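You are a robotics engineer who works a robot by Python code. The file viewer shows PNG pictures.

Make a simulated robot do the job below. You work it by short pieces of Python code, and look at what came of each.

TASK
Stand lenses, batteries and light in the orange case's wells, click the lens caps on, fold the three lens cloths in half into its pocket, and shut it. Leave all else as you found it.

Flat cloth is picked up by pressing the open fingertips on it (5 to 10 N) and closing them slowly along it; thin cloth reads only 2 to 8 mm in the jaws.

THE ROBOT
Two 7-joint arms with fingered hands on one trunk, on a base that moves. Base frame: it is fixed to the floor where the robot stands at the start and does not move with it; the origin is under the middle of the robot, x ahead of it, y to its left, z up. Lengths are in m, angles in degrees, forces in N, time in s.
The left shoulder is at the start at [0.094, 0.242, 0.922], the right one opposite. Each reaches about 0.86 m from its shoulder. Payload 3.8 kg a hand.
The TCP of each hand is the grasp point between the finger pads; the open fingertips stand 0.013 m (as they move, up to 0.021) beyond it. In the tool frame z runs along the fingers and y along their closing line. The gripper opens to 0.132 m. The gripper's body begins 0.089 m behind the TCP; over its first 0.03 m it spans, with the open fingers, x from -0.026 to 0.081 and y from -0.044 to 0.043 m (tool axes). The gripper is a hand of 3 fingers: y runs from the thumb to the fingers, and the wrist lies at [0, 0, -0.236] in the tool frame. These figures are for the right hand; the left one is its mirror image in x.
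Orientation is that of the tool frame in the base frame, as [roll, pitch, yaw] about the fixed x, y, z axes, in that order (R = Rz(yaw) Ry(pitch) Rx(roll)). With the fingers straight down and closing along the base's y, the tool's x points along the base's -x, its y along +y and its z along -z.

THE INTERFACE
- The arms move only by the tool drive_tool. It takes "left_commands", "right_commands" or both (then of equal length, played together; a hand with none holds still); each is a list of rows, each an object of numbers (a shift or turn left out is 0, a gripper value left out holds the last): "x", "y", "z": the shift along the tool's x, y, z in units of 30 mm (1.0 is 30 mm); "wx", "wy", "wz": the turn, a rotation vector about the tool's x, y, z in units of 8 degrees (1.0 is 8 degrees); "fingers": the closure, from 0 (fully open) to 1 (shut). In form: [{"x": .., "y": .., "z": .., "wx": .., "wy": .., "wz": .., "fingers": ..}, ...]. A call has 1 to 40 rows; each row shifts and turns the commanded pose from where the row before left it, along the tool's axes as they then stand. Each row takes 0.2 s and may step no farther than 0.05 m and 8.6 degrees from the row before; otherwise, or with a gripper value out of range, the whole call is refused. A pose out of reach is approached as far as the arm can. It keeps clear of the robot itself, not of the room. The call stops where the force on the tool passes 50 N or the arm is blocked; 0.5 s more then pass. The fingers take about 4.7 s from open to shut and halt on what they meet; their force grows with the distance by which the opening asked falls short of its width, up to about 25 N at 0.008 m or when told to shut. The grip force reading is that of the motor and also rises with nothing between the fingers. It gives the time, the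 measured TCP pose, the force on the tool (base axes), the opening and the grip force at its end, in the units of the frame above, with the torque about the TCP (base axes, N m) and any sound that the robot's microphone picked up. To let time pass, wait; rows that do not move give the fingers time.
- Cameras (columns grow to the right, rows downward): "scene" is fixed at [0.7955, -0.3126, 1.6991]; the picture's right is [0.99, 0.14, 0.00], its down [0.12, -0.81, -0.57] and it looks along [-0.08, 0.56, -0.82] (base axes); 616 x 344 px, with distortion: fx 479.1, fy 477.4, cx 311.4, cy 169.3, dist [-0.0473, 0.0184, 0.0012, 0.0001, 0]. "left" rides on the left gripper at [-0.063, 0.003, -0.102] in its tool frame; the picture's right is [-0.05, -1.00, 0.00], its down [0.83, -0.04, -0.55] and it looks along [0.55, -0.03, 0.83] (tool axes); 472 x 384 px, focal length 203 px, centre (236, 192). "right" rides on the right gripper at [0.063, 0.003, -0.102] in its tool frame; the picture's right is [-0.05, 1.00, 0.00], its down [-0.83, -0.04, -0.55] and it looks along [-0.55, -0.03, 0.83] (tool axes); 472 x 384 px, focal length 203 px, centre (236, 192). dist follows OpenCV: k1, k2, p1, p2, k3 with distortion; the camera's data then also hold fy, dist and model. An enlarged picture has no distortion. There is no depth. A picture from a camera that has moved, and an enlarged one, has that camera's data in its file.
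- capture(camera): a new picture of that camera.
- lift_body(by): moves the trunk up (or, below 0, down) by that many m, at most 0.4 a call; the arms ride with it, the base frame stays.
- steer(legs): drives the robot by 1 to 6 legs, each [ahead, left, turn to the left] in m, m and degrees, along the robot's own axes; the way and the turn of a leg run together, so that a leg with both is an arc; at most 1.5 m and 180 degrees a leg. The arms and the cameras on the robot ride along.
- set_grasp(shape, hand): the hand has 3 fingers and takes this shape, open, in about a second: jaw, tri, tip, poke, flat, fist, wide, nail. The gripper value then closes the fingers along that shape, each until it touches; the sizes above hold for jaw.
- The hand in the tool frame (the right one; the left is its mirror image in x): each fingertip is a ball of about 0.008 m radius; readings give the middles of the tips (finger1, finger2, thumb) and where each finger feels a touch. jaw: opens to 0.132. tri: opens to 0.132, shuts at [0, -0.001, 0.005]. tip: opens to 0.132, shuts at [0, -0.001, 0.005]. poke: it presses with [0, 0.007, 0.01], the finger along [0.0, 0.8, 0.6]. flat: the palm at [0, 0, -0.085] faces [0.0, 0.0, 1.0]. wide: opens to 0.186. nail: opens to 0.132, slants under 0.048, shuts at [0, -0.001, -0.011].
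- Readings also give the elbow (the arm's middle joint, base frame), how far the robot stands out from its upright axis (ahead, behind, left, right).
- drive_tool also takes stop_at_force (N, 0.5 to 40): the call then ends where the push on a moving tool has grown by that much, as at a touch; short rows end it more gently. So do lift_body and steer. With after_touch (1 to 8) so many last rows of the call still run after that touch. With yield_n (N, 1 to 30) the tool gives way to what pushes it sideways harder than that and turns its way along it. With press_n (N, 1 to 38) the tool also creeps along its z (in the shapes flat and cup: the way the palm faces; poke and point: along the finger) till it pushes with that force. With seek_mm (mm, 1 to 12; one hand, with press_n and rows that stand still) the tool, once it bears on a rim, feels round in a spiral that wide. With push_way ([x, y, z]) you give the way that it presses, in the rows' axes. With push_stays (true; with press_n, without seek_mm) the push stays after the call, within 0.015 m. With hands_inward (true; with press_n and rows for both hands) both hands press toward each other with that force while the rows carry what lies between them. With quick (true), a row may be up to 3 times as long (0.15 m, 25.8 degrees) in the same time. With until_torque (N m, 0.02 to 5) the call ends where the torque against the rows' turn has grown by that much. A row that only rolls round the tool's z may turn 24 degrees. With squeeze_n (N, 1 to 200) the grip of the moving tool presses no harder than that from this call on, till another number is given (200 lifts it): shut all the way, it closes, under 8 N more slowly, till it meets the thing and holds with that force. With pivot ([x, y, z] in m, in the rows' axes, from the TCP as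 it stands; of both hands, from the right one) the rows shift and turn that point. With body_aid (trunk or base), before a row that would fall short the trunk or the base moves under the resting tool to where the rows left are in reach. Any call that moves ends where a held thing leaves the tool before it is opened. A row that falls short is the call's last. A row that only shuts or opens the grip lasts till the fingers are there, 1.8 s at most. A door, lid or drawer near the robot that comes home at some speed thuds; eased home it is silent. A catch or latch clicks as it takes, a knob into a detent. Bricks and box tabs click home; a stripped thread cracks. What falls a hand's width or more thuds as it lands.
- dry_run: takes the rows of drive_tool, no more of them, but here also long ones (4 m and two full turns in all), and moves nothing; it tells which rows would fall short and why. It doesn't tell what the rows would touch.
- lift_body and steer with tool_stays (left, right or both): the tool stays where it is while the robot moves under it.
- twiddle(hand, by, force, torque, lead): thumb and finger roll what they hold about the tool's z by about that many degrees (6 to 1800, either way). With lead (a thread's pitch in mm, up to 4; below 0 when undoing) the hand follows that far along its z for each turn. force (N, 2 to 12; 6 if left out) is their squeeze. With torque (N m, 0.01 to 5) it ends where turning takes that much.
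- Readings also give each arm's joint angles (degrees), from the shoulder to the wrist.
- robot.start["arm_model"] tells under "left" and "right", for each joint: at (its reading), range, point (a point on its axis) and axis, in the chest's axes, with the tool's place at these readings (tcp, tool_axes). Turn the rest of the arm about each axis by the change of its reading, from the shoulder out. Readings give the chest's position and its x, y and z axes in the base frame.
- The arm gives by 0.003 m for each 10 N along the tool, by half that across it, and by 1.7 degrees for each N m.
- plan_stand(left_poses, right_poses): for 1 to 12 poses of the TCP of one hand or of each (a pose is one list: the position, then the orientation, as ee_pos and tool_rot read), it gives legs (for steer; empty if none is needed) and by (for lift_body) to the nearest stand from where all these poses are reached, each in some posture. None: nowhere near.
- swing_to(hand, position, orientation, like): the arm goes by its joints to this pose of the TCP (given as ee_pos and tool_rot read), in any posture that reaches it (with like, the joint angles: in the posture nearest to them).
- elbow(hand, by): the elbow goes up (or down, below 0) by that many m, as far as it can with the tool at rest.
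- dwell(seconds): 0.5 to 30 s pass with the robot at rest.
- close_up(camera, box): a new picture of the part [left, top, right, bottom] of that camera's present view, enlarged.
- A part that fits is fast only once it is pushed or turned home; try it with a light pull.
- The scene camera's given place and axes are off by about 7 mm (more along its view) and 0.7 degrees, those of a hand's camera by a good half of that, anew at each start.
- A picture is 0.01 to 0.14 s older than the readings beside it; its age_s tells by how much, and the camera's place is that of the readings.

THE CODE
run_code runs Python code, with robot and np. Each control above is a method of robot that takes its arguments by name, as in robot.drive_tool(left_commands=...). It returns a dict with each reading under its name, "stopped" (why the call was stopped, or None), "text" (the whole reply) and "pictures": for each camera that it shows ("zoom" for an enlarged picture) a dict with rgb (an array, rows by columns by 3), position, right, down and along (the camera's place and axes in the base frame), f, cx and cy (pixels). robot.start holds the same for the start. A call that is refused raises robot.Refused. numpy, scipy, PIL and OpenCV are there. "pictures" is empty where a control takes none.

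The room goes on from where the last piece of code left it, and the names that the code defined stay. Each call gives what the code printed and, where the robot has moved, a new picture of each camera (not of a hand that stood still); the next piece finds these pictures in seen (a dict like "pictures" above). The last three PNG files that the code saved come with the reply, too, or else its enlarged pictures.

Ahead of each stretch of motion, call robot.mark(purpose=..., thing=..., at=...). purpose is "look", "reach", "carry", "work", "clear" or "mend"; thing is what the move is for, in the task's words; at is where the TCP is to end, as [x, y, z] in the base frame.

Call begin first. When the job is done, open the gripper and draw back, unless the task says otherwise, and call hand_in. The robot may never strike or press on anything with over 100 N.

Request:
begin()

```text
The code runs in /workdir/runs/start0.
t: 0.0
left_ee_pos: [0.2963, 0.2175, 1.0547]
left_tool_rot: [-179.8, 0.2, 179.8]
left_contact_force: [0.0, 0.0, 0.0]
left_wrist_torque: [0.0, 0.0, 0.0]
left_gripper_width: 0.132
left_grasp_force: 0.0
left_shape: jaw
left_fingertips: [[-0.0126, 0.0735, 0.0058], [0.0113, 0.0743, 0.0051], [0.0005, -0.0752, 0.0035]]
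left_joint angles: [32.5, 136.3, 58.5, 105.9, -29.4, 111.3, -26.3]
left_elbow: [0.1649, 0.4521, 1.1581]
right_ee_pos: [0.4302, -0.0712, 1.036]
right_tool_rot: [-179.8, -0.3, 179.8]
right_contact_force: [0.0, 0.0, 0.0]
right_wrist_torque: [0.0, 0.0, 0.0]
right_gripper_width: 0.132
right_grasp_force: 0.1
right_shape: jaw
right_fingertips: [[0.0123, 0.0742, 0.0057], [-0.0113, 0.0737, 0.0053], [-0.0004, -0.0749, 0.0044]]
right_joint angles: [163.4, 56.9, -77.8, 90.1, 129.2, -110.2, -13.3]
right_elbow: [0.345, -0.331, 1.153]
trunk travel left (down, up): [-0.232, 0.25]
robot x, y, heading: [-0.0024, -0.0, 0.1]
stands out: [0.48, 0.3, 0.53, 0.4]
chest position: [0.0674, -0.0001, 0.9379]
chest axes: [[0.8054, 0.0, -0.5928], [0.0, 1.0, 0.0], [0.5928, 0.0, 0.8054]]
at 0 s; pictures: scene, right, left
```

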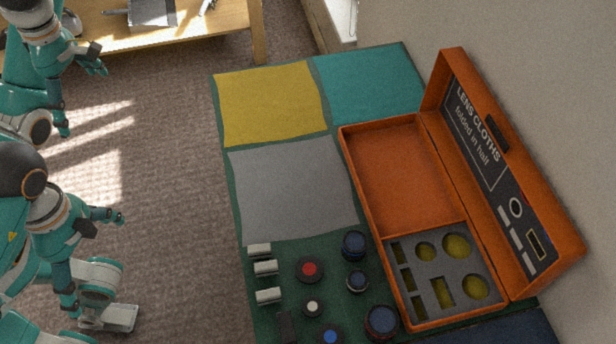

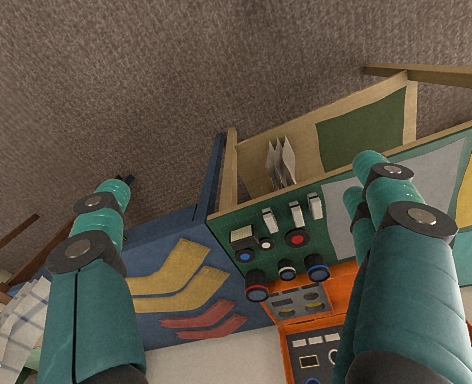

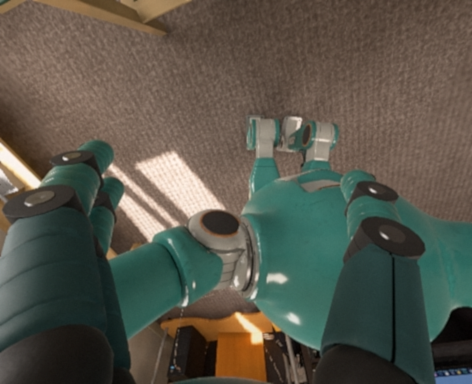

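```python
import numpy as np, json
from PIL import Image
print(robot.start.keys())
for k,v in robot.start['pictures'].items():
    print(k,{a:(b if a!='rgb' else b.shape) for a,b in v.items()})
print(robot.start['arm_model'])
def save(p,name,s=1):
    im=Image.fromarray(np.asarray(p['rgb']).astype(np.uint8))
    if s!=1: im=im.resize((int(im.width*s),int(im.height*s)),Image.LANCZOS)
    im.save(name)
z1=robot.close_up(camera='scene',box=[230,215,420,344])
z2=robot.close_up(camera='scene',box=[360,190,540,344])
z3=robot.close_up(camera='scene',box=[400,30,600,300])
for i,z in enumerate([z1,z2,z3]):
    p=z['pictures']['zoom'];print({a:(b if a!='rgb' else b.shape) for a,b in p.items()})
    save(p,f'z{i}.png')
```

```text
dict_keys(['stopped', 'text', 't', 'left_ee_pos', 'left_tool_rot', 'left_contact_force', 'left_wrist_torque', 'left_gripper_width', 'left_grasp_force', 'left_shape', 'left_fingertips', 'left_joint angles', 'left_elbow', 'right_ee_pos', 'right_tool_rot', 'right_contact_force', 'right_wrist_torque', 'right_gripper_width', 'right_grasp_force', 'right_shape', 'right_fingertips', 'right_joint angles', 'right_elbow', 'trunk travel left (down, up)', 'robot x, y, heading', 'stands out', 'chest position', 'chest axes', 'pictures', 'arm_model'])
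scene {'position': array([ 0.7955, -0.3126,  1.6991]), 'right': array([0.99  , 0.1413, 0.    ]), 'down': array([ 0.1162, -0.8144, -0.5686]), 'along': array([-0.0803,  0.5629, -0.8226]), 'f': 479.1, 'cx': 311.4, 'cy': 169.3, 'fy': 477.4, 'dist': array([-0.0473,  0.0184,  0.0012,  0.0001,  0.    ]), 'model': 'radial', 'age_s': 0.109, 'rgb': (344, 616, 3)}
right {'position': array([ 0.3683, -0.0682,  1.1386]), 'right': array([ 0.0555,  0.9985, -0.0026]), 'down': array([ 0.8341, -0.0449,  0.5498]), 'along': array([ 0.5488, -0.0327, -0.8353]), 'f': 202.7, 'cx': 236.0, 'cy': 192.0, 'age_s': 0.111, 'rgb': (384, 472, 3)}
left {'position': array([0.3589, 0.2226, 1.1571]), 'right': array([ 0.0496, -0.9988,  0.003 ]), 'down': array([-0.8323, -0.0397,  0.5529]), 'along': array([-0.5521, -0.03  , -0.8332]), 'f': 202.7, 'cx': 236.0, 'cy': 192.0, 'age_s': 0.098, 'rgb': (384, 472, 3)}
{'left': {'at': [32.47, 136.33, 58.46, 105.94, -29.44, 111.26, -26.3], 'range': [[-66.0, 170.0], [-23.0, 147.0], [-147.0, 147.0], [2.0, 144.0], [-164.0, 164.0], [-115.0, 115.0], [-172.0, 172.0]], 'point': [[0.02, 0.1739, 0.0], [0.031, 0.242, 0.003], [0.0057, 0.3109, 0.066], [-0.0521, 0.4522, 0.2349], [-0.0486, 0.3875, 0.3107], [-0.0259, 0.2184, 0.4196], [0.0069, 0.2182, 0.3754]], 'axis': [[0.0, -0.9553, -0.2955], [0.8436, -0.1587, 0.5129], [0.2615, -0.713, -0.6506], [0.9643, 0.2221, 0.1442], [-0.1119, 0.8354, -0.5382], [0.7218, 0.4406, 0.5337], [-0.5959, 0.0035, 0.803]], 'slides': [False, False, False, False, False, False, False], 'tcp': [0.1149, 0.2176, 0.2298], 'tool_axes': [[-0.803, 0.0027, -0.5959], [0.0043, 1.0, -0.0012], [0.5959, -0.0035, -0.803]]}, 'right': {'at': [163.44, 56.94, -77.83, 90.12, 129.18, -110.2, -13.27], 'range': [[-66.0, 170.0], [-23.0, 147.0], [-147.0, 147.0], [2.0, 144.0], [-164.0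, 164.0], [-115.0, 115.0], [-172.0, 172.0]], 'point': [[0.02, -0.1739, 0.0], [0.0258, -0.2311, 0.0382], [0.047, -0.2691, 0.1245], [0.0957, -0.3309, 0.3381], [0.0999, -0.2554, 0.4032], [0.095, -0.0705, 0.4853], [0.1273, -0.0707, 0.4409]], 'axis': [[0.0, -0.9553, 0.2955], [0.9585, -0.0842, -0.2723], [0.2191, -0.3932, 0.893], [-0.9754, -0.1107, 0.1906], [-0.0244, 0.9136, 0.4058], [0.786, -0.2333, 0.5725], [0.5882, -0.0029, -0.8087]], 'slides': [False, False, False, False, False, False, False], 'tcp': [0.234, -0.0712, 0.2942], 'tool_axes': [[-0.8087, 0.0039, -0.5882], [0.0049, 1.0, 0.0], [0.5882, -0.0029, -0.8087]]}}
{'position': array([ 0.7955, -0.3126,  1.6991]), 'right': array([0.99  , 0.1413, 0.    ]), 'down': array([ 0.1162, -0.8144, -0.5686]), 'along': array([-0.0803,  0.5629, -0.8226]), 'f': 1271.4, 'cx': 271.4, 'cy': -121.9, 'age_s': 0.109, 'rgb': (346, 616, 3)}
{'position': array([ 0.7955, -0.3126,  1.6991]), 'right': array([0.99  , 0.1413, 0.    ]), 'down': array([ 0.1162, -0.8144, -0.5686]), 'along': array([-0.0803,  0.5629, -0.8226]), 'f': 1059.2, 'cx': -2.1, 'cy': -46.1, 'age_s': 0.109, 'rgb': (346, 616, 3)}
{'position': array([ 0.7955, -0.3126,  1.6991]), 'right': array([0.99  , 0.1413, 0.    ]), 'down': array([ 0.1162, -0.8144, -0.5686]), 'along': array([-0.0803,  0.5629, -0.8226]), 'f': 601.8, 'cx': 212.7, 'cy': 179.2, 'age_s': 0.109, 'rgb': (346, 616, 3)}
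at 0 s; pictures: z0.png, z1.png, z2.png
```

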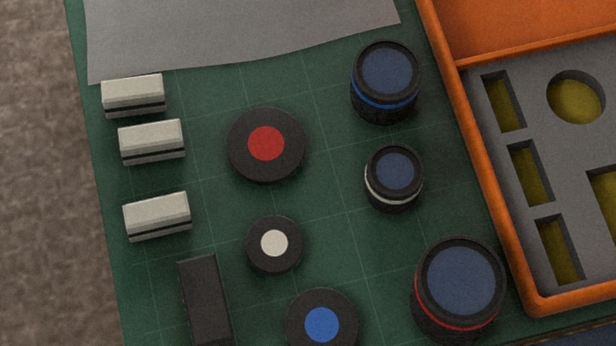

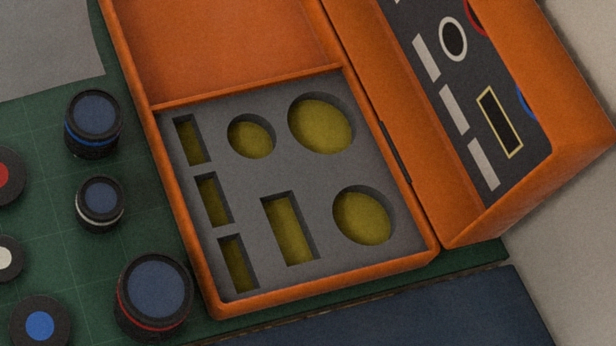

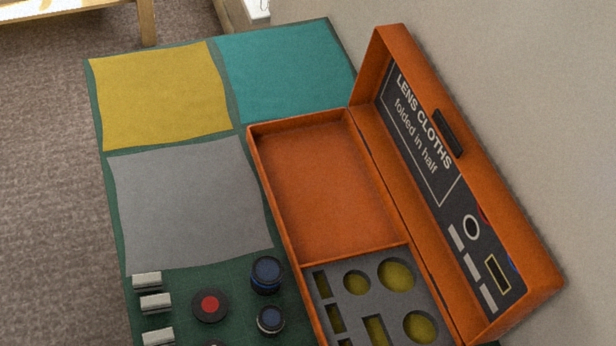

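```python
Z={}
def zoom(cam,box,name,s=1.5):
    z=robot.close_up(camera=cam,box=box)
    p=z['pictures']['zoom']; Z[name]=p
    save(p,name+'.png',s)
    print(name,{a:(np.round(b,4).tolist() if isinstance(b,np.ndarray) else b) for a,b in p.items() if a!='rgb'},p['rgb'].shape)
    return p
Z['z0']=z1['pictures']['zoom'];Z['z1']=z2['pictures']['zoom'];Z['z2']=z3['pictures']['zoom']
zoom('right',[215,185,345,305],'r0',2)
zoom('right',[250,270,370,384],'r1',2)
zoom('right',[180,40,472,384],'r2',2)
```

```text
r0 {'position': [0.3683, -0.0682, 1.1386], 'right': [0.0555, 0.9985, -0.0026], 'down': [0.8341, -0.0449, 0.5498], 'along': [0.5488, -0.0327, -0.8353], 'f': 648.7, 'cx': 95.2, 'cy': 22.4, 'age_s': 0.111} (384, 472, 3)
r1 {'position': [0.3683, -0.0682, 1.1386], 'right': [0.0555, 0.9985, -0.0026], 'down': [0.8341, -0.0449, 0.5498], 'along': [0.5488, -0.0327, -0.8353], 'f': 682.9, 'cx': -13.3, 'cy': -262.7, 'age_s': 0.111} (384, 472, 3)
r2 {'position': [0.3683, -0.0682, 1.1386], 'right': [0.0555, 0.9985, -0.0026], 'down': [0.8341, -0.0449, 0.5498], 'along': [0.5488, -0.0327, -0.8353], 'f': 226.3, 'cx': 208.6, 'cy': 169.7, 'age_s': 0.111} (384, 472, 3)
at 0 s; pictures: r0.png, r1.png, r2.png
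```

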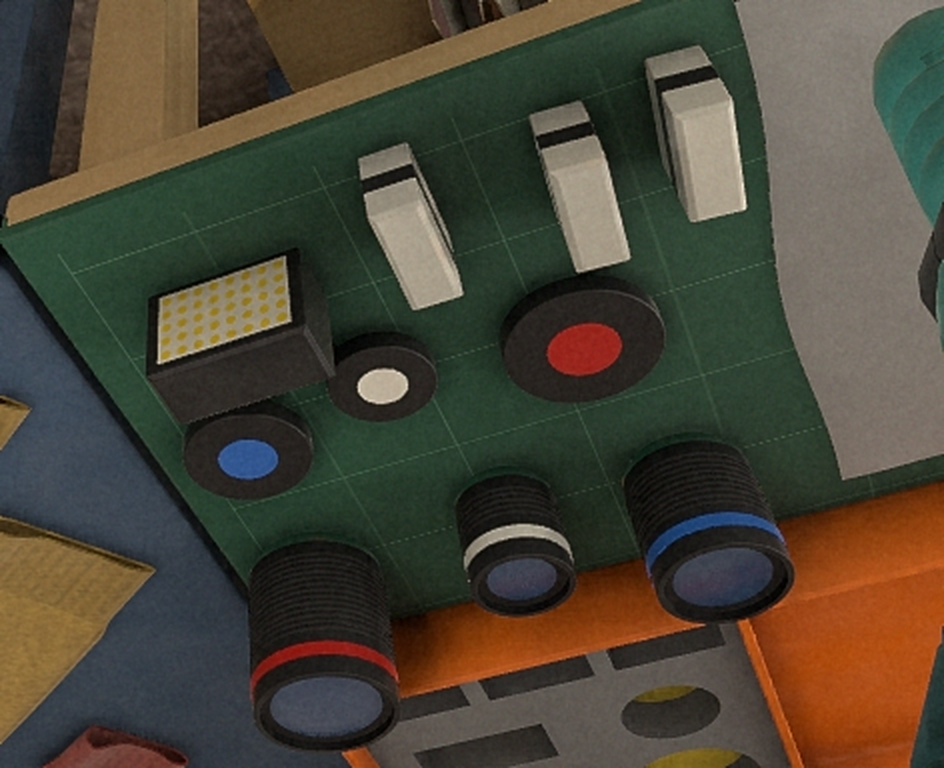

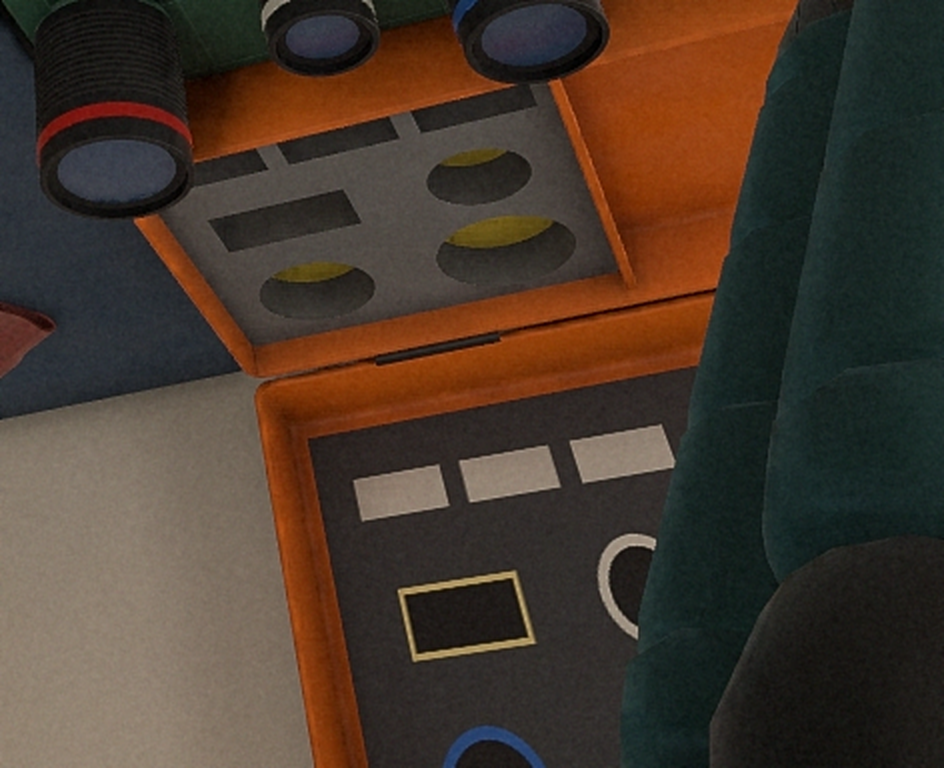

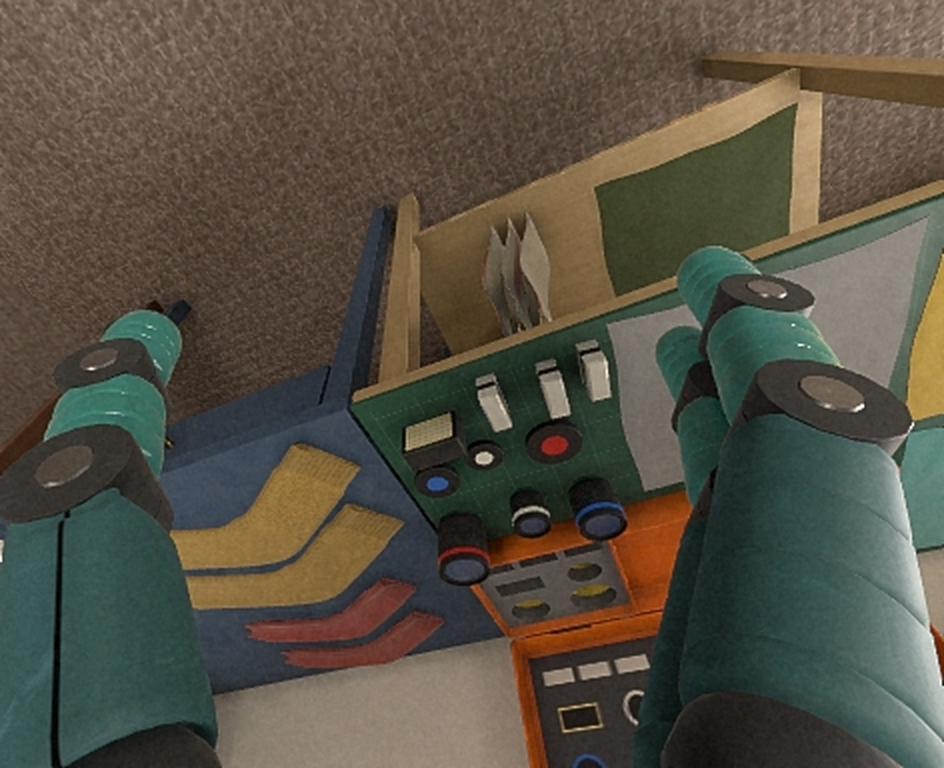

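```python
zoom('scene',[235,232,345,344],'s0',2)
zoom('scene',[320,222,420,344],'s1',2)
zoom('scene',[372,212,522,340],'s2',2)
```

```text
s0 {'position': [0.7955, -0.3126, 1.6991], 'right': [0.99, 0.1413, 0.0], 'down': [0.1162, -0.8144, -0.5686], 'along': [-0.0803, 0.5629, -0.8226], 'f': 1464.5, 'cx': 373.8, 'cy': -192.5, 'age_s': 0.109} (346, 616, 3)
s1 {'position': [0.7955, -0.3126, 1.6991], 'right': [0.99, 0.1413, 0.0], 'down': [0.1162, -0.8144, -0.5686], 'along': [-0.0803, 0.5629, -0.8226], 'f': 1343.7, 'cx': 142.4, 'cy': -148.5, 'age_s': 0.109} (346, 616, 3)
s2 {'position': [0.7955, -0.3126, 1.6991], 'right': [0.99, 0.1413, 0.0], 'down': [0.1162, -0.8144, -0.5686], 'along': [-0.0803, 0.5629, -0.8226], 'f': 1273.0, 'cx': -56.0, 'cy': -114.1, 'age_s': 0.109} (346, 616, 3)
at 0 s; pictures: s0.png, s1.png, s2.png
```

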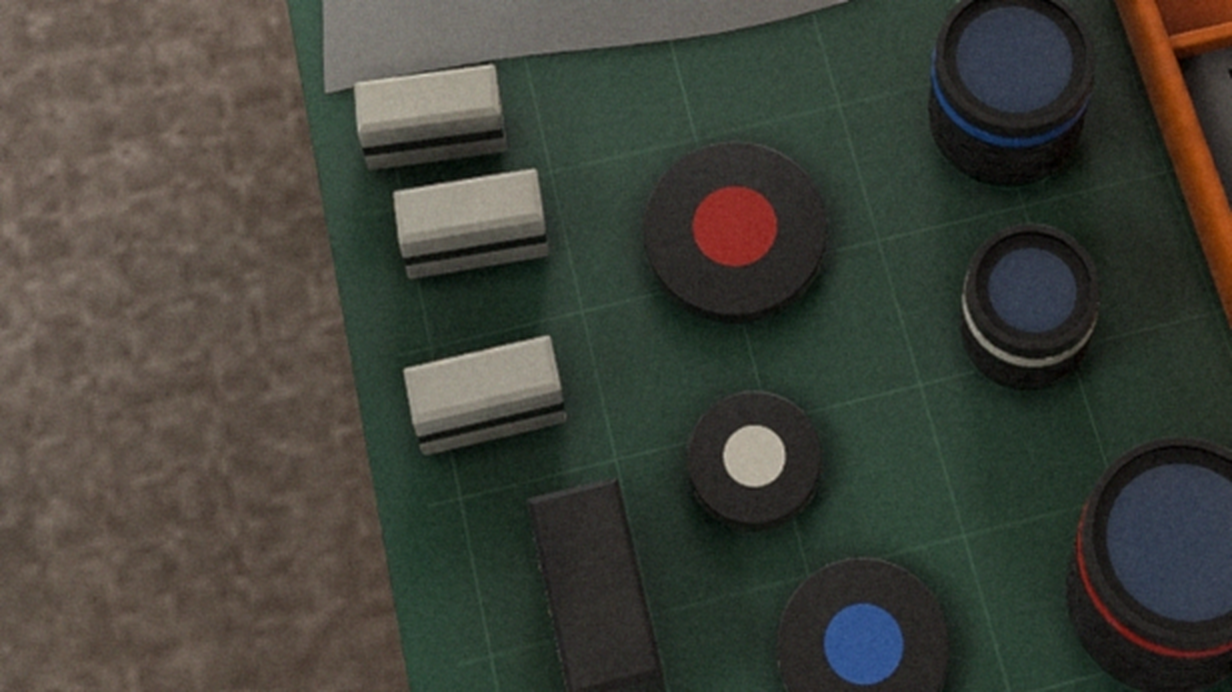

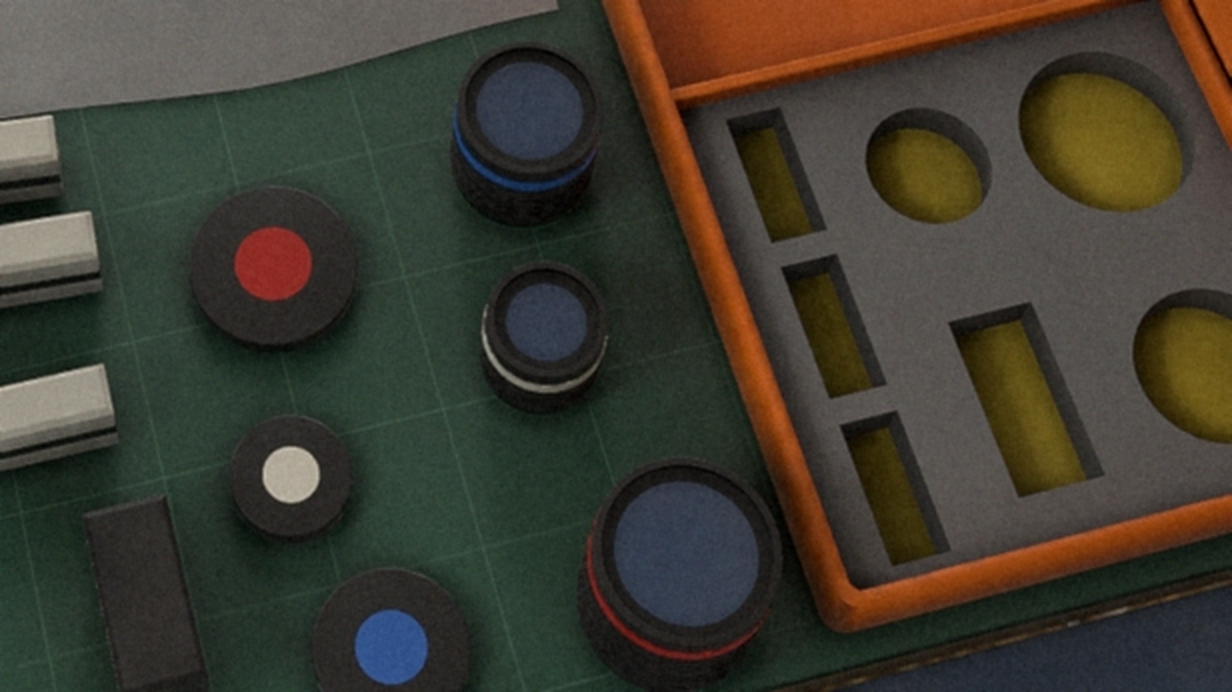

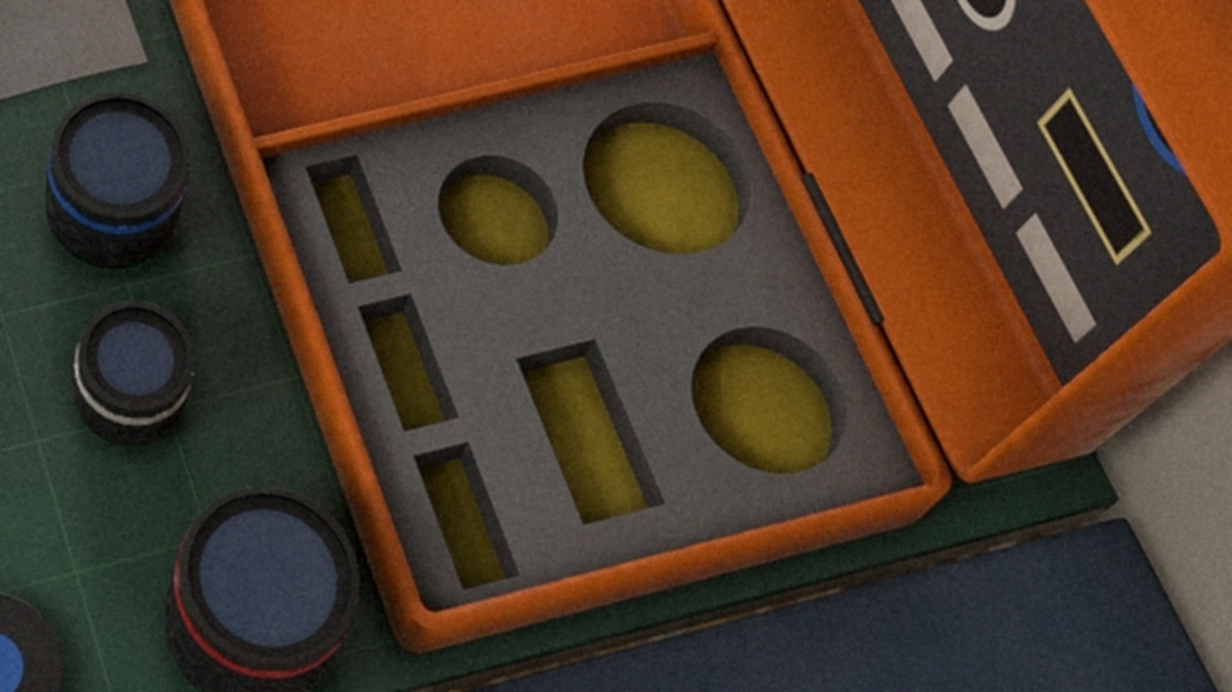

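```python
import cv2
np.set_printoptions(precision=4,suppress=True,linewidth=160)
def ray(p,u,v,s=1):
    u=u/s;v=v/s
    if 'dist' in p and p.get('dist') is not None:
        K=np.array([[p['f'],0,p['cx']],[0,p.get('fy',p['f']),p['cy']],[0,0,1.]])
        x,y=cv2.undistortPoints(np.array([[[u,v]]],float),K,np.array(p['dist'],float))[0,0]
    else:
        x=(u-p['cx'])/p['f'];y=(v-p['cy'])/p.get('fy',p['f'])
    d=np.array(p['along'])+x*np.array(p['right'])+y*np.array(p['down'])
    return np.array(p['position'],float),d/np.linalg.norm(d)
def onz(p,u,v,z,s=1):
    o,d=ray(p,u,v,s);return o+d*(z-o[2])/d[2]
def tri(rays):
    A=np.zeros((3,3));b=np.zeros(3)
    for o,d in rays:
        M=np.eye(3)-np.outer(d,d);A+=M;b+=M@o
    X=np.linalg.solve(A,b)
    return X,[np.linalg.norm(np.cross(X-o,d)) for o,d in rays]
def proj(p,X,s=1):
    X=np.atleast_2d(X)-np.array(p['position'])
    x=X@np.array(p['right']);y=X@np.array(p['down']);z=X@np.array(p['along'])
    x=x/z;y=y/z
    if p.get('dist') is not None:
        k1,k2,p1,p2,k3=p['dist'];r2=x*x+y*y
        f=1+k1*r2+k2*r2*r2
        x,y=x*f+2*p1*x*y+p2*(r2+2*x*x),y*f+p1*(r2+2*y*y)+2*p2*x*y
    return np.stack([x*p['f']+p['cx'],y*p.get('fy',p['f'])+p['cy']],1)*s
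M={
'redcap':[('s0',735,226),('r0',584,349)],
'whitecap':[('s0',754,456),('r0',383,386)],
'bluecap':[('s0',864,644),('r0',247,459)],
'bluelens':[('s1',529,110),('r0',722,577)],
'whitelens':[('s1',546,321),('r0',521,579)],
'redlens':[('s1',686,553),('r0',327,705)],
'clothcorner_near':[('s0',325,93),('r2',607,323)],
'clothcorner_far':[('s1',558,9),('r0',842,479)],
'wellS':[('s2',498,210),('r1',479,177)],
'wellL':[('s2',666,178),('r1',506,251)],
'wellM':[('s2',769,400),('r1',317,291)],
'lightwell_a':[('s2',517,358),('r1',345,190)],
'lightwell_b':[('s2',596,340),('r1',361,222)],
'lightwell_c':[('s2',664,504),('r1',227,252)],
'lightwell_d':[('s2',583,524),('r1',209,219)],
'hinge_a':[('s2',806,173),('r1',499,339)],
'hinge_b':[('s2',880,324),('r1',376,360)],
'divider_far':[('s2',714,37),('r1',632,284)],
'bat1_topc':[('s0',428,93),('r0',711,162)],
'bat2_topc':[('s0',468,200),('r0',594,212)],
'bat3_topc':[('s0',481,371),('r0',425,252)],
'lid_light_c':[('s2',1094,176),('r1',467,616)],
'grid':[('s0',581,313),('r0',506,240)],
}
P={}
for k,v in M.items():
    X,e=tri([ray(Z[n],u,w,2) for n,u,w in v]);P[k]=X;print(k,X,np.round(e,4))
```

```text
redcap [0.7376 0.0605 0.7967] [0.0029 0.0029]
whitecap [ 0.7541 -0.014   0.7964] [0.0029 0.0029]
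bluecap [ 0.7946 -0.0667  0.796 ] [0.0035 0.0035]
bluelens [0.8215 0.1126 0.8371] [0.0035 0.0035]
whitelens [0.8343 0.0397 0.8267] [0.0037 0.0037]
redlens [ 0.8835 -0.0389  0.8475] [0.0034 0.0034]
clothcorner_near [0.592  0.0938 0.7859] [0.0021 0.0021]
clothcorner_far [0.8303 0.1805 0.7879] [0.004 0.004]
wellS [0.9664 0.1239 0.8089] [0.0045 0.0045]
wellL [1.0299 0.146  0.8089] [0.0049 0.0049]
wellM [1.064  0.062  0.8082] [0.0051 0.0051]
lightwell_a [0.9734 0.0659 0.809 ] [0.0042 0.0042]
lightwell_b [1.0023 0.0766 0.8083] [0.0048 0.0048]
lightwell_c [1.0247 0.0174 0.8088] [0.0053 0.0053]
lightwell_d [0.9965 0.0073 0.8079] [0.0045 0.0045]
hinge_a [1.0774 0.1457 0.8257] [0.0058 0.0058]
hinge_b [1.101  0.0905 0.8229] [0.0051 0.0051]
divider_far [1.0486 0.2054 0.8163] [0.0056 0.0056]
bat1_topc [0.6327 0.0833 0.818 ] [0.0029 0.0029]
bat2_topc [0.6526 0.0491 0.8167] [0.0027 0.0027]
bat3_topc [ 0.6674 -0.0054  0.8163] [0.0022 0.0022]
lid_light_c [1.1472 0.1151 0.9089] [0.0049 0.0049]
grid [0.6915 0.0292 0.7855] [0.002 0.002]
at 0 s; pictures: none, as the robot has not moved
```

```python
zoom('scene',[200,30,440,160],'s3',2)
zoom('scene',[200,110,500,260],'s4',2)
zoom('scene',[400,35,600,200],'s5',2)
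```

```text
s3 {'position': [0.7955, -0.3126, 1.6991], 'right': [0.99, 0.1413, 0.0], 'down': [0.1162, -0.8144, -0.5686], 'along': [-0.0803, 0.5629, -0.8226], 'f': 1220.8, 'cx': 285.8, 'cy': 364.6, 'age_s': 0.109} (346, 616, 3)
s4 {'position': [0.7955, -0.3126, 1.6991], 'right': [0.99, 0.1413, 0.0], 'down': [0.1162, -0.8144, -0.5686], 'along': [-0.0803, 0.5629, -0.8226], 'f': 977.4, 'cx': 228.1, 'cy': 141.0, 'age_s': 0.109} (346, 616, 3)
s5 {'position': [0.7955, -0.3126, 1.6991], 'right': [0.99, 0.1413, 0.0], 'down': [0.1162, -0.8144, -0.5686], 'along': [-0.0803, 0.5629, -0.8226], 'f': 984.1, 'cx': -43.4, 'cy': 282.6, 'age_s': 0.109} (346, 616, 3)
at 0 s; pictures: s3.png, s4.png, s5.png
```

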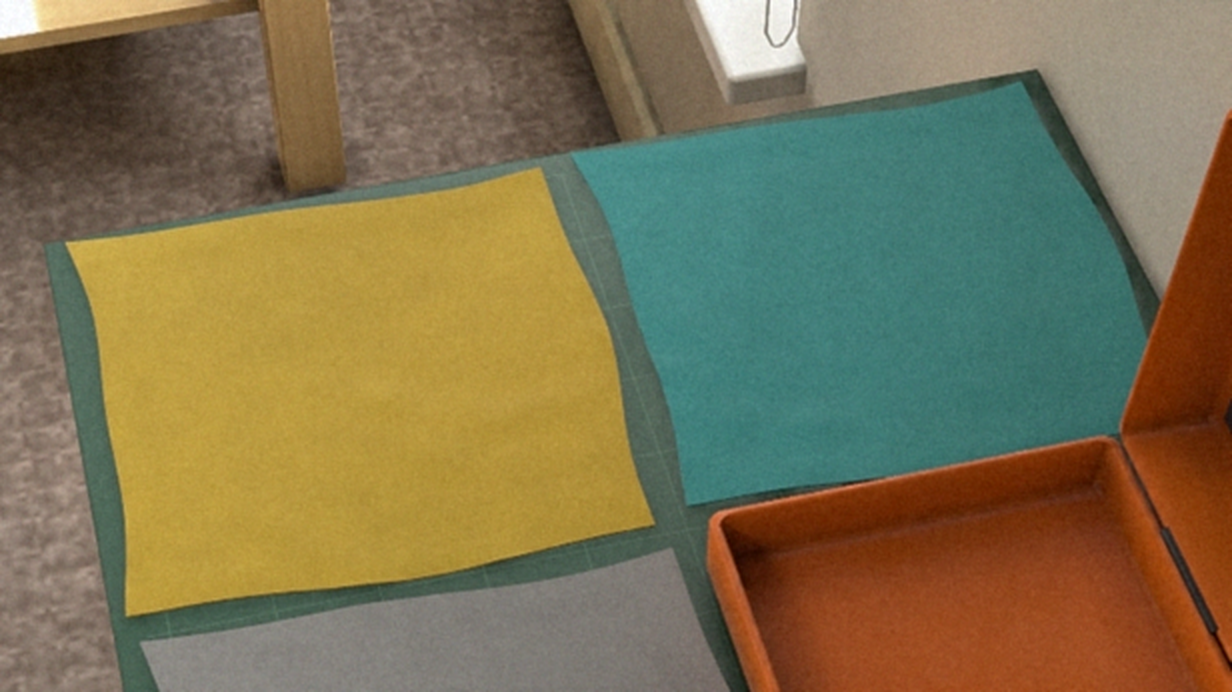

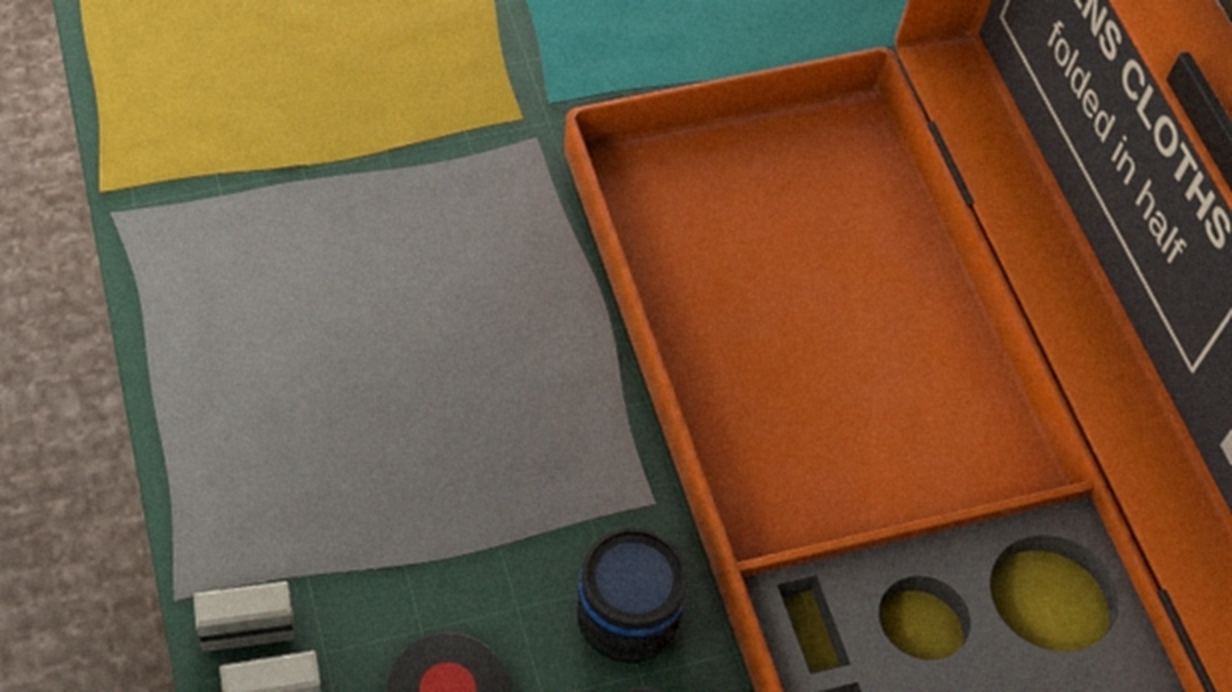

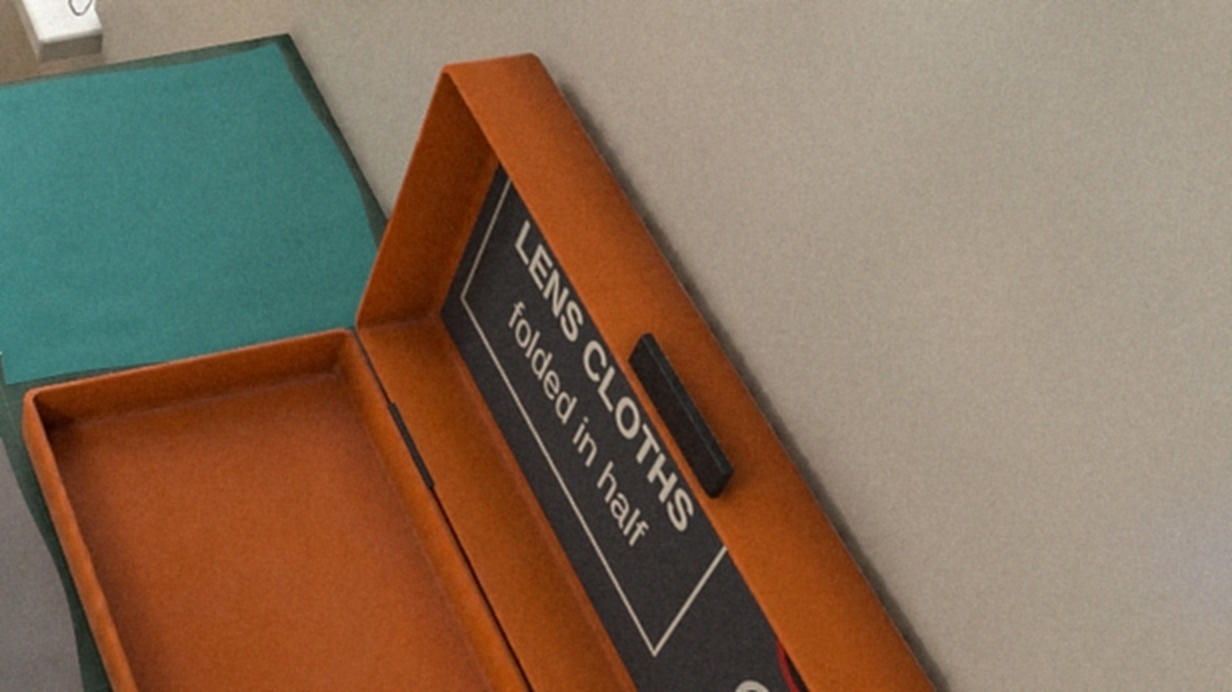

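```python
TH=np.radians(20.5)
U=np.array([np.cos(TH),np.sin(TH),0]);V=np.array([-np.sin(TH),np.cos(TH),0]);W=np.array([0,0,1.])
def T(X): X=np.asarray(X);return np.array([X@U,X@V,X[2]])
def B(t): return t[0]*U+t[1]*V+t[2]*W
zt=0.786
def show(name,pic,pts,z):
    for (u,v) in pts:
        X=onz(Z[pic],u,v,z,2);print(name,(u,v),X,T(X))
show('table','s3',[(45,243),(1037,69)],zt)
show('table','s2',[(1117,500)],zt)
show('tablefront','s0',[(288,0),(410,690)],zt)
show('tableright','r2',[(352,402)],zt)
show('yellow','s3',[(66,241),(541,168),(655,524),(126,616)],zt)
show('teal','s3',[(571,153),(1021,82),(687,505)],zt)
show('grey','s4',[(110,212),(538,138),(656,503),(175,600)],zt)
show('case rim','s4',[(568,108),(890,48),(742,567),(1088,486)],0.821)
show('case rim','s2',[(420,632),(948,487)],0.821)
for k,X in P.items(): print(k,T(X))
zoom('scene',[480,150,616,320],'s6',2)
zoom('scene',[470,100,540,165],'s7',2)
```

```text
table (45, 243) [0.3875 0.5815 0.786 ] [0.5666 0.4089 0.786 ]
table (1037, 69) [0.9006 0.7933 0.786 ] [1.1214 0.4276 0.786 ]
table (1117, 500) [1.1948 0.0564 0.786 ] [ 1.1389 -0.3656  0.786 ]
tablefront (288, 0) [0.5713 0.1287 0.786 ] [ 0.5802 -0.0795  0.786 ]
tablefront (410, 690) [ 0.6611 -0.0933  0.786 ] [ 0.5866 -0.3189  0.786 ]
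tableright (352, 402) [ 0.6732 -0.1531  0.786 ] [ 0.5769 -0.3792  0.786 ]
yellow (66, 241) [0.3981 0.5845 0.786 ] [0.5776 0.4081 0.786 ]
yellow (541, 168) [0.6379 0.6749 0.786 ] [0.8339 0.4088 0.786 ]
yellow (655, 524) [0.7292 0.4371 0.786 ] [0.8361 0.1541 0.786 ]
yellow (126, 616) [0.49   0.3466 0.786 ] [0.5804 0.1531 0.786 ]
teal (571, 153) [0.6523 0.6889 0.786 ] [0.8522 0.4168 0.786 ]
teal (1021, 82) [0.8922 0.7811 0.786 ] [1.1092 0.4192 0.786 ]
teal (687, 505) [0.7431 0.4511 0.786 ] [0.8541 0.1623 0.786 ]
grey (110, 212) [0.4998 0.3328 0.786 ] [0.5847 0.1367 0.786 ]
grey (538, 138) [0.74   0.4228 0.786 ] [0.8412 0.1369 0.786 ]
grey (656, 503) [0.8305 0.187  0.786 ] [ 0.8434 -0.1157  0.786 ]
grey (175, 600) [0.5921 0.0966 0.786 ] [ 0.5885 -0.1169  0.786 ]
case rim (568, 108) [0.7568 0.4193 0.821 ] [0.8557 0.1277 0.821 ]
case rim (890, 48) [0.9415 0.4924 0.821 ] [1.0544 0.1315 0.821 ]
case rim (742, 567) [0.8744 0.1382 0.821 ] [ 0.8674 -0.1768  0.821 ]
case rim (1088, 486) [1.0462 0.2087 0.821 ] [ 1.053  -0.1709  0.821 ]
case rim (420, 632) [ 0.939 -0.038  0.821] [ 0.8662 -0.3645  0.821 ]
case rim (948, 487) [1.1213 0.0387 0.821 ] [ 1.0639 -0.3565  0.821 ]
redcap [ 0.7121 -0.2017  0.7967]
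whitecap [ 0.7015 -0.2772  0.7964]
bluecap [ 0.7209 -0.3408  0.796 ]
bluelens [ 0.8089 -0.1822  0.8371]
whitelens [ 0.7953 -0.255   0.8267]
redlens [ 0.8139 -0.3458  0.8475]
clothcorner_near [ 0.5874 -0.1195  0.7859]
clothcorner_far [ 0.8409 -0.1217  0.7879]
wellS [ 0.9486 -0.2223  0.8089]
wellL [ 1.0158 -0.2239  0.8089]
wellM [ 1.0183 -0.3145  0.8082]
lightwell_a [ 0.9348 -0.2792  0.809 ]
lightwell_b [ 0.9656 -0.2793  0.8083]
lightwell_c [ 0.9659 -0.3426  0.8088]
lightwell_d [ 0.936  -0.3422  0.8079]
hinge_a [ 1.0602 -0.2408  0.8257]
hinge_b [ 1.063  -0.3008  0.8229]
divider_far [ 1.0542 -0.1748  0.8163]
bat1_topc [ 0.6218 -0.1436  0.818 ]
bat2_topc [ 0.6285 -0.1826  0.8167]
bat3_topc [ 0.6233 -0.2388  0.8163]
lid_light_c [ 1.1149 -0.294   0.9089]
grid [ 0.658  -0.2148  0.7855]
s6 {'position': [0.7955, -0.3126, 1.6991], 'right': [0.99, 0.1413, 0.0], 'down': [0.1162, -0.8144, -0.5686], 'along': [-0.0803, 0.5629, -0.8226], 'f': 955.2, 'cx': -24.1, 'cy': 39.8, 'age_s': 0.109} (346, 616, 3)
s7 {'position': [0.7955, -0.3126, 1.6991], 'right': [0.99, 0.1413, 0.0], 'down': [0.1162, -0.8144, -0.5686], 'along': [-0.0803, 0.5629, -0.8226], 'f': 2513.8, 'cx': -716.7, 'cy': 369.7, 'age_s': 0.109} (346, 616, 3)
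at 0 s; pictures: s6.png, s7.png
```

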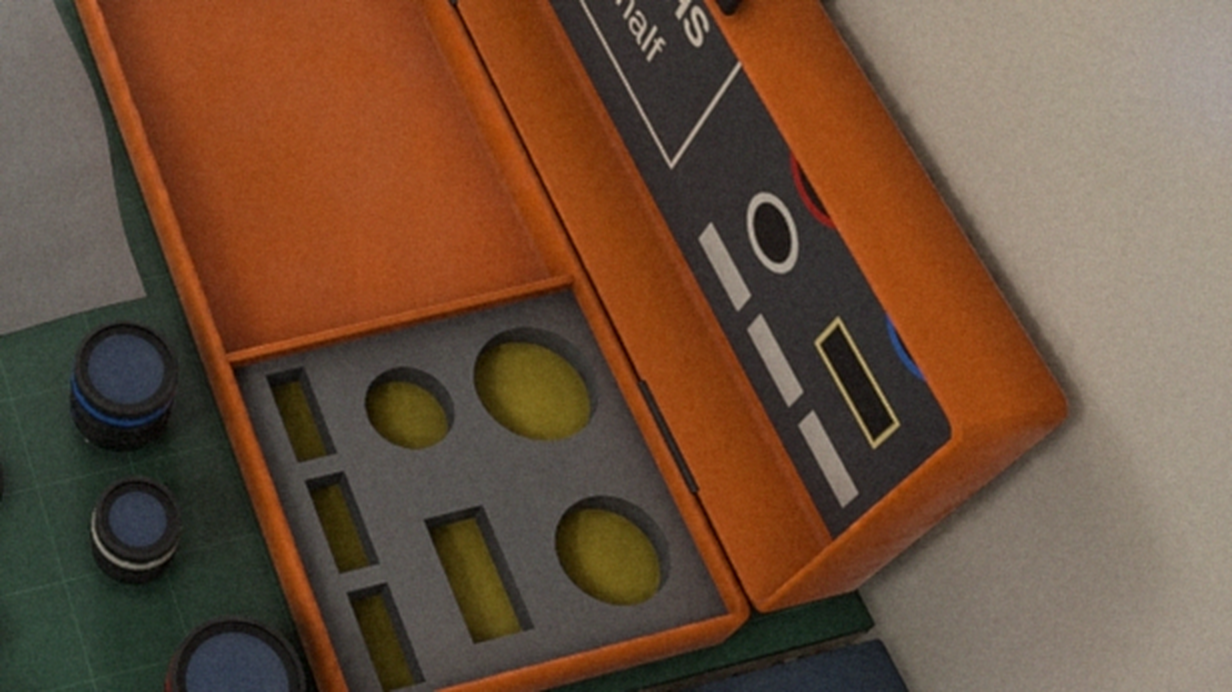

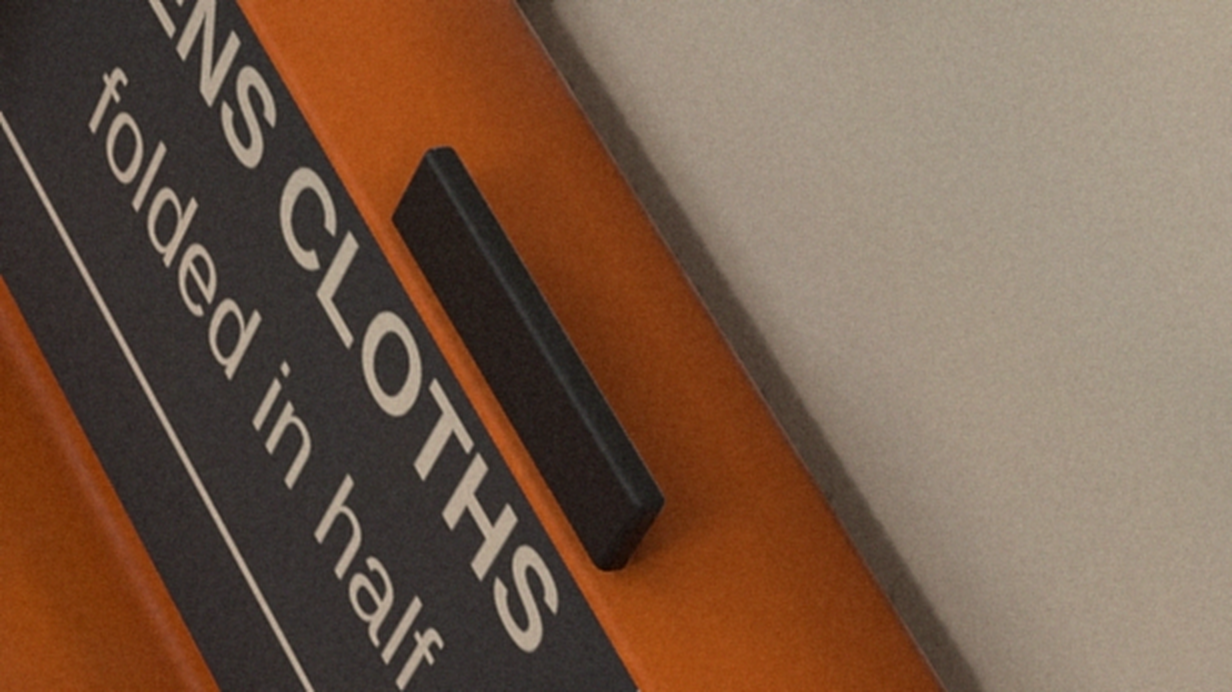

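```python
from scipy.spatial.transform import Rotation as Rot
TH=np.radians(21.8)
U=np.array([np.cos(TH),np.sin(TH),0]);V=np.array([-np.sin(TH),np.cos(TH),0])
for k,X in P.items(): print(k,T(X))
def onv(p,u,v,vv,s=2):
    o,d=ray(p,u,v,s);return o+d*(vv-o@V)/(d@V)
show('rim','s4',[(566,108),(895,46)],0.822)
show('rim','s2',[(412,640),(952,490)],0.822)
vr=T(onz(Z['s2'],952,490,0.822,2))[1]; vl=T(onz(Z['s4'],895,46,0.822,2))[1]
for uv in [(760,612),(950,440),(1068,410)]: print('lid right',T(onv(Z['s6'],*uv,vr)))
for uv in [(357,326),(444,68),(535,54)]: print('lid left',T(onv(Z['s5'],*uv,vl)))
vm=(vl+vr)/2
for uv in [(392,217),(430,150),(455,149)]: print('tab left',T(onv(Z['s7'],*uv,vm+0.04)))
for uv in [(603,570),(640,505),(664,500)]: print('tab right',T(onv(Z['s7'],*uv,vm-0.04)))
sc=robot.start['pictures']['scene']
for uv,z in [((138,305),0.05),((132,333),0.05),((120,275),0.2)]: print('foot',onz(sc,*uv,z))
zoom('scene',[0,130,240,344],'s8',2)
zoom('left',[180,80,400,260],'l0',2)
zoom('scene',[285,250,345,344],'s9',2)
def Rdown(yaw): # tool y heading; fingers straight down; yaw=0 -> y along +V, x along -U
    return Rot.from_euler('xyz',[180,0,180+np.degrees(TH)+yaw],degrees=True).as_matrix()
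def pose(t,R): return list(map(float,B(t)))+list(map(float,Rot.from_matrix(R).as_euler('xyz',degrees=True)))
ps=[pose([0.62,-0.16,0.815],Rdown(0)),pose([0.62,-0.25,0.815],Rdown(0)),pose([0.71,-0.36,0.80],Rdown(0)),pose([1.012,-0.247,0.84],Rdown(0)),pose([1.012,-0.338,0.83],Rdown(0)),pose([0.885,-0.35,0.82],Rdown(-90)),pose([0.885,-0.23,0.82],Rdown(-90)),pose([1.012,-0.338,0.92],Rdown(0))]
r=robot.plan_stand(right_poses=ps);print(r['text'])
```

```text
redcap [ 0.7073 -0.2178  0.7967]
whitecap [ 0.695  -0.2931  0.7964]
bluecap [ 0.713 -0.357  0.796]
bluelens [ 0.8046 -0.2005  0.8371]
whitelens [ 0.7894 -0.273   0.8267]
redlens [ 0.8059 -0.3642  0.8475]
clothcorner_near [ 0.5845 -0.1328  0.7859]
clothcorner_far [ 0.838  -0.1408  0.7879]
wellS [ 0.9433 -0.2438  0.8089]
wellL [ 1.0104 -0.2469  0.8089]
wellM [ 1.0109 -0.3375  0.8082]
lightwell_a [ 0.9283 -0.3003  0.809 ]
lightwell_b [ 0.959  -0.3011  0.8083]
lightwell_c [ 0.9579 -0.3644  0.8088]
lightwell_d [ 0.928  -0.3633  0.8079]
hinge_a [ 1.0545 -0.2648  0.8257]
hinge_b [ 1.0559 -0.3248  0.8229]
divider_far [ 1.0499 -0.1987  0.8163]
bat1_topc [ 0.6184 -0.1576  0.818 ]
bat2_topc [ 0.6242 -0.1968  0.8167]
bat3_topc [ 0.6177 -0.2529  0.8163]
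lid_light_c [ 1.1079 -0.3192  0.9089]
grid [ 0.6529 -0.2297  0.7855]
rim (566, 108) [0.7557 0.4183 0.822 ] [0.857  0.1078 0.822 ]
rim (895, 46) [0.9443 0.4935 0.822 ] [1.06   0.1075 0.822 ]
rim (412, 640) [ 0.9362 -0.0414  0.822 ] [ 0.8539 -0.3861  0.822 ]
rim (952, 490) [1.1223 0.0374 0.822 ] [ 1.0559 -0.3821  0.822 ]
lid right [ 1.0581 -0.3821  0.8295]
lid right [ 1.0657 -0.3821  1.0184]
lid right [ 1.1156 -0.3821  1.0199]
lid left [1.0611 0.1075 0.8231]
lid left [1.0699 0.1075 1.0176]
lid left [1.1201 0.1075 1.0165]
tab left [ 1.0734 -0.0973  1.0207]
tab left [ 1.075  -0.0973  1.0381]
tab left [ 1.0801 -0.0973  1.037 ]
tab right [ 1.074  -0.1773  1.0206]
tab right [ 1.0741 -0.1773  1.0386]
tab right [ 1.0784 -0.1773  1.0386]
foot [0.1119 0.1526 0.05  ]
foot [0.1246 0.0554 0.05  ]
foot [0.0796 0.1994 0.2   ]
s8 {'position': [0.7955, -0.3126, 1.6991], 'right': [0.99, 0.1413, 0.0], 'down': [0.1162, -0.8144, -0.5686], 'along': [-0.0803, 0.5629, -0.8226], 'f': 758.0, 'cx': 507.8, 'cy': 63.7, 'age_s': 0.109} (346, 616, 3)
l0 {'position': [0.3589, 0.2226, 1.1571], 'right': [0.0496, -0.9988, 0.003], 'down': [-0.8323, -0.0397, 0.5529], 'along': [-0.5521, -0.03, -0.8332], 'f': 432.5, 'cx': 120.8, 'cy': 238.9, 'age_s': 0.098} (384, 472, 3)
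s9 {'position': [0.7955, -0.3126, 1.6991], 'right': [0.99, 0.1413, 0.0], 'down': [0.1162, -0.8144, -0.5686], 'along': [-0.0803, 0.5629, -0.8226], 'f': 1743.6, 'cx': 294.8, 'cy': -294.9, 'age_s': 0.109} (346, 616, 3)
legs: [[0.375, 0.0, 0.0], [0.0, 0.0, 30.0]]
by: -0.1
at 0 s; pictures: scene, s8.png, l0.png, s9.png
```

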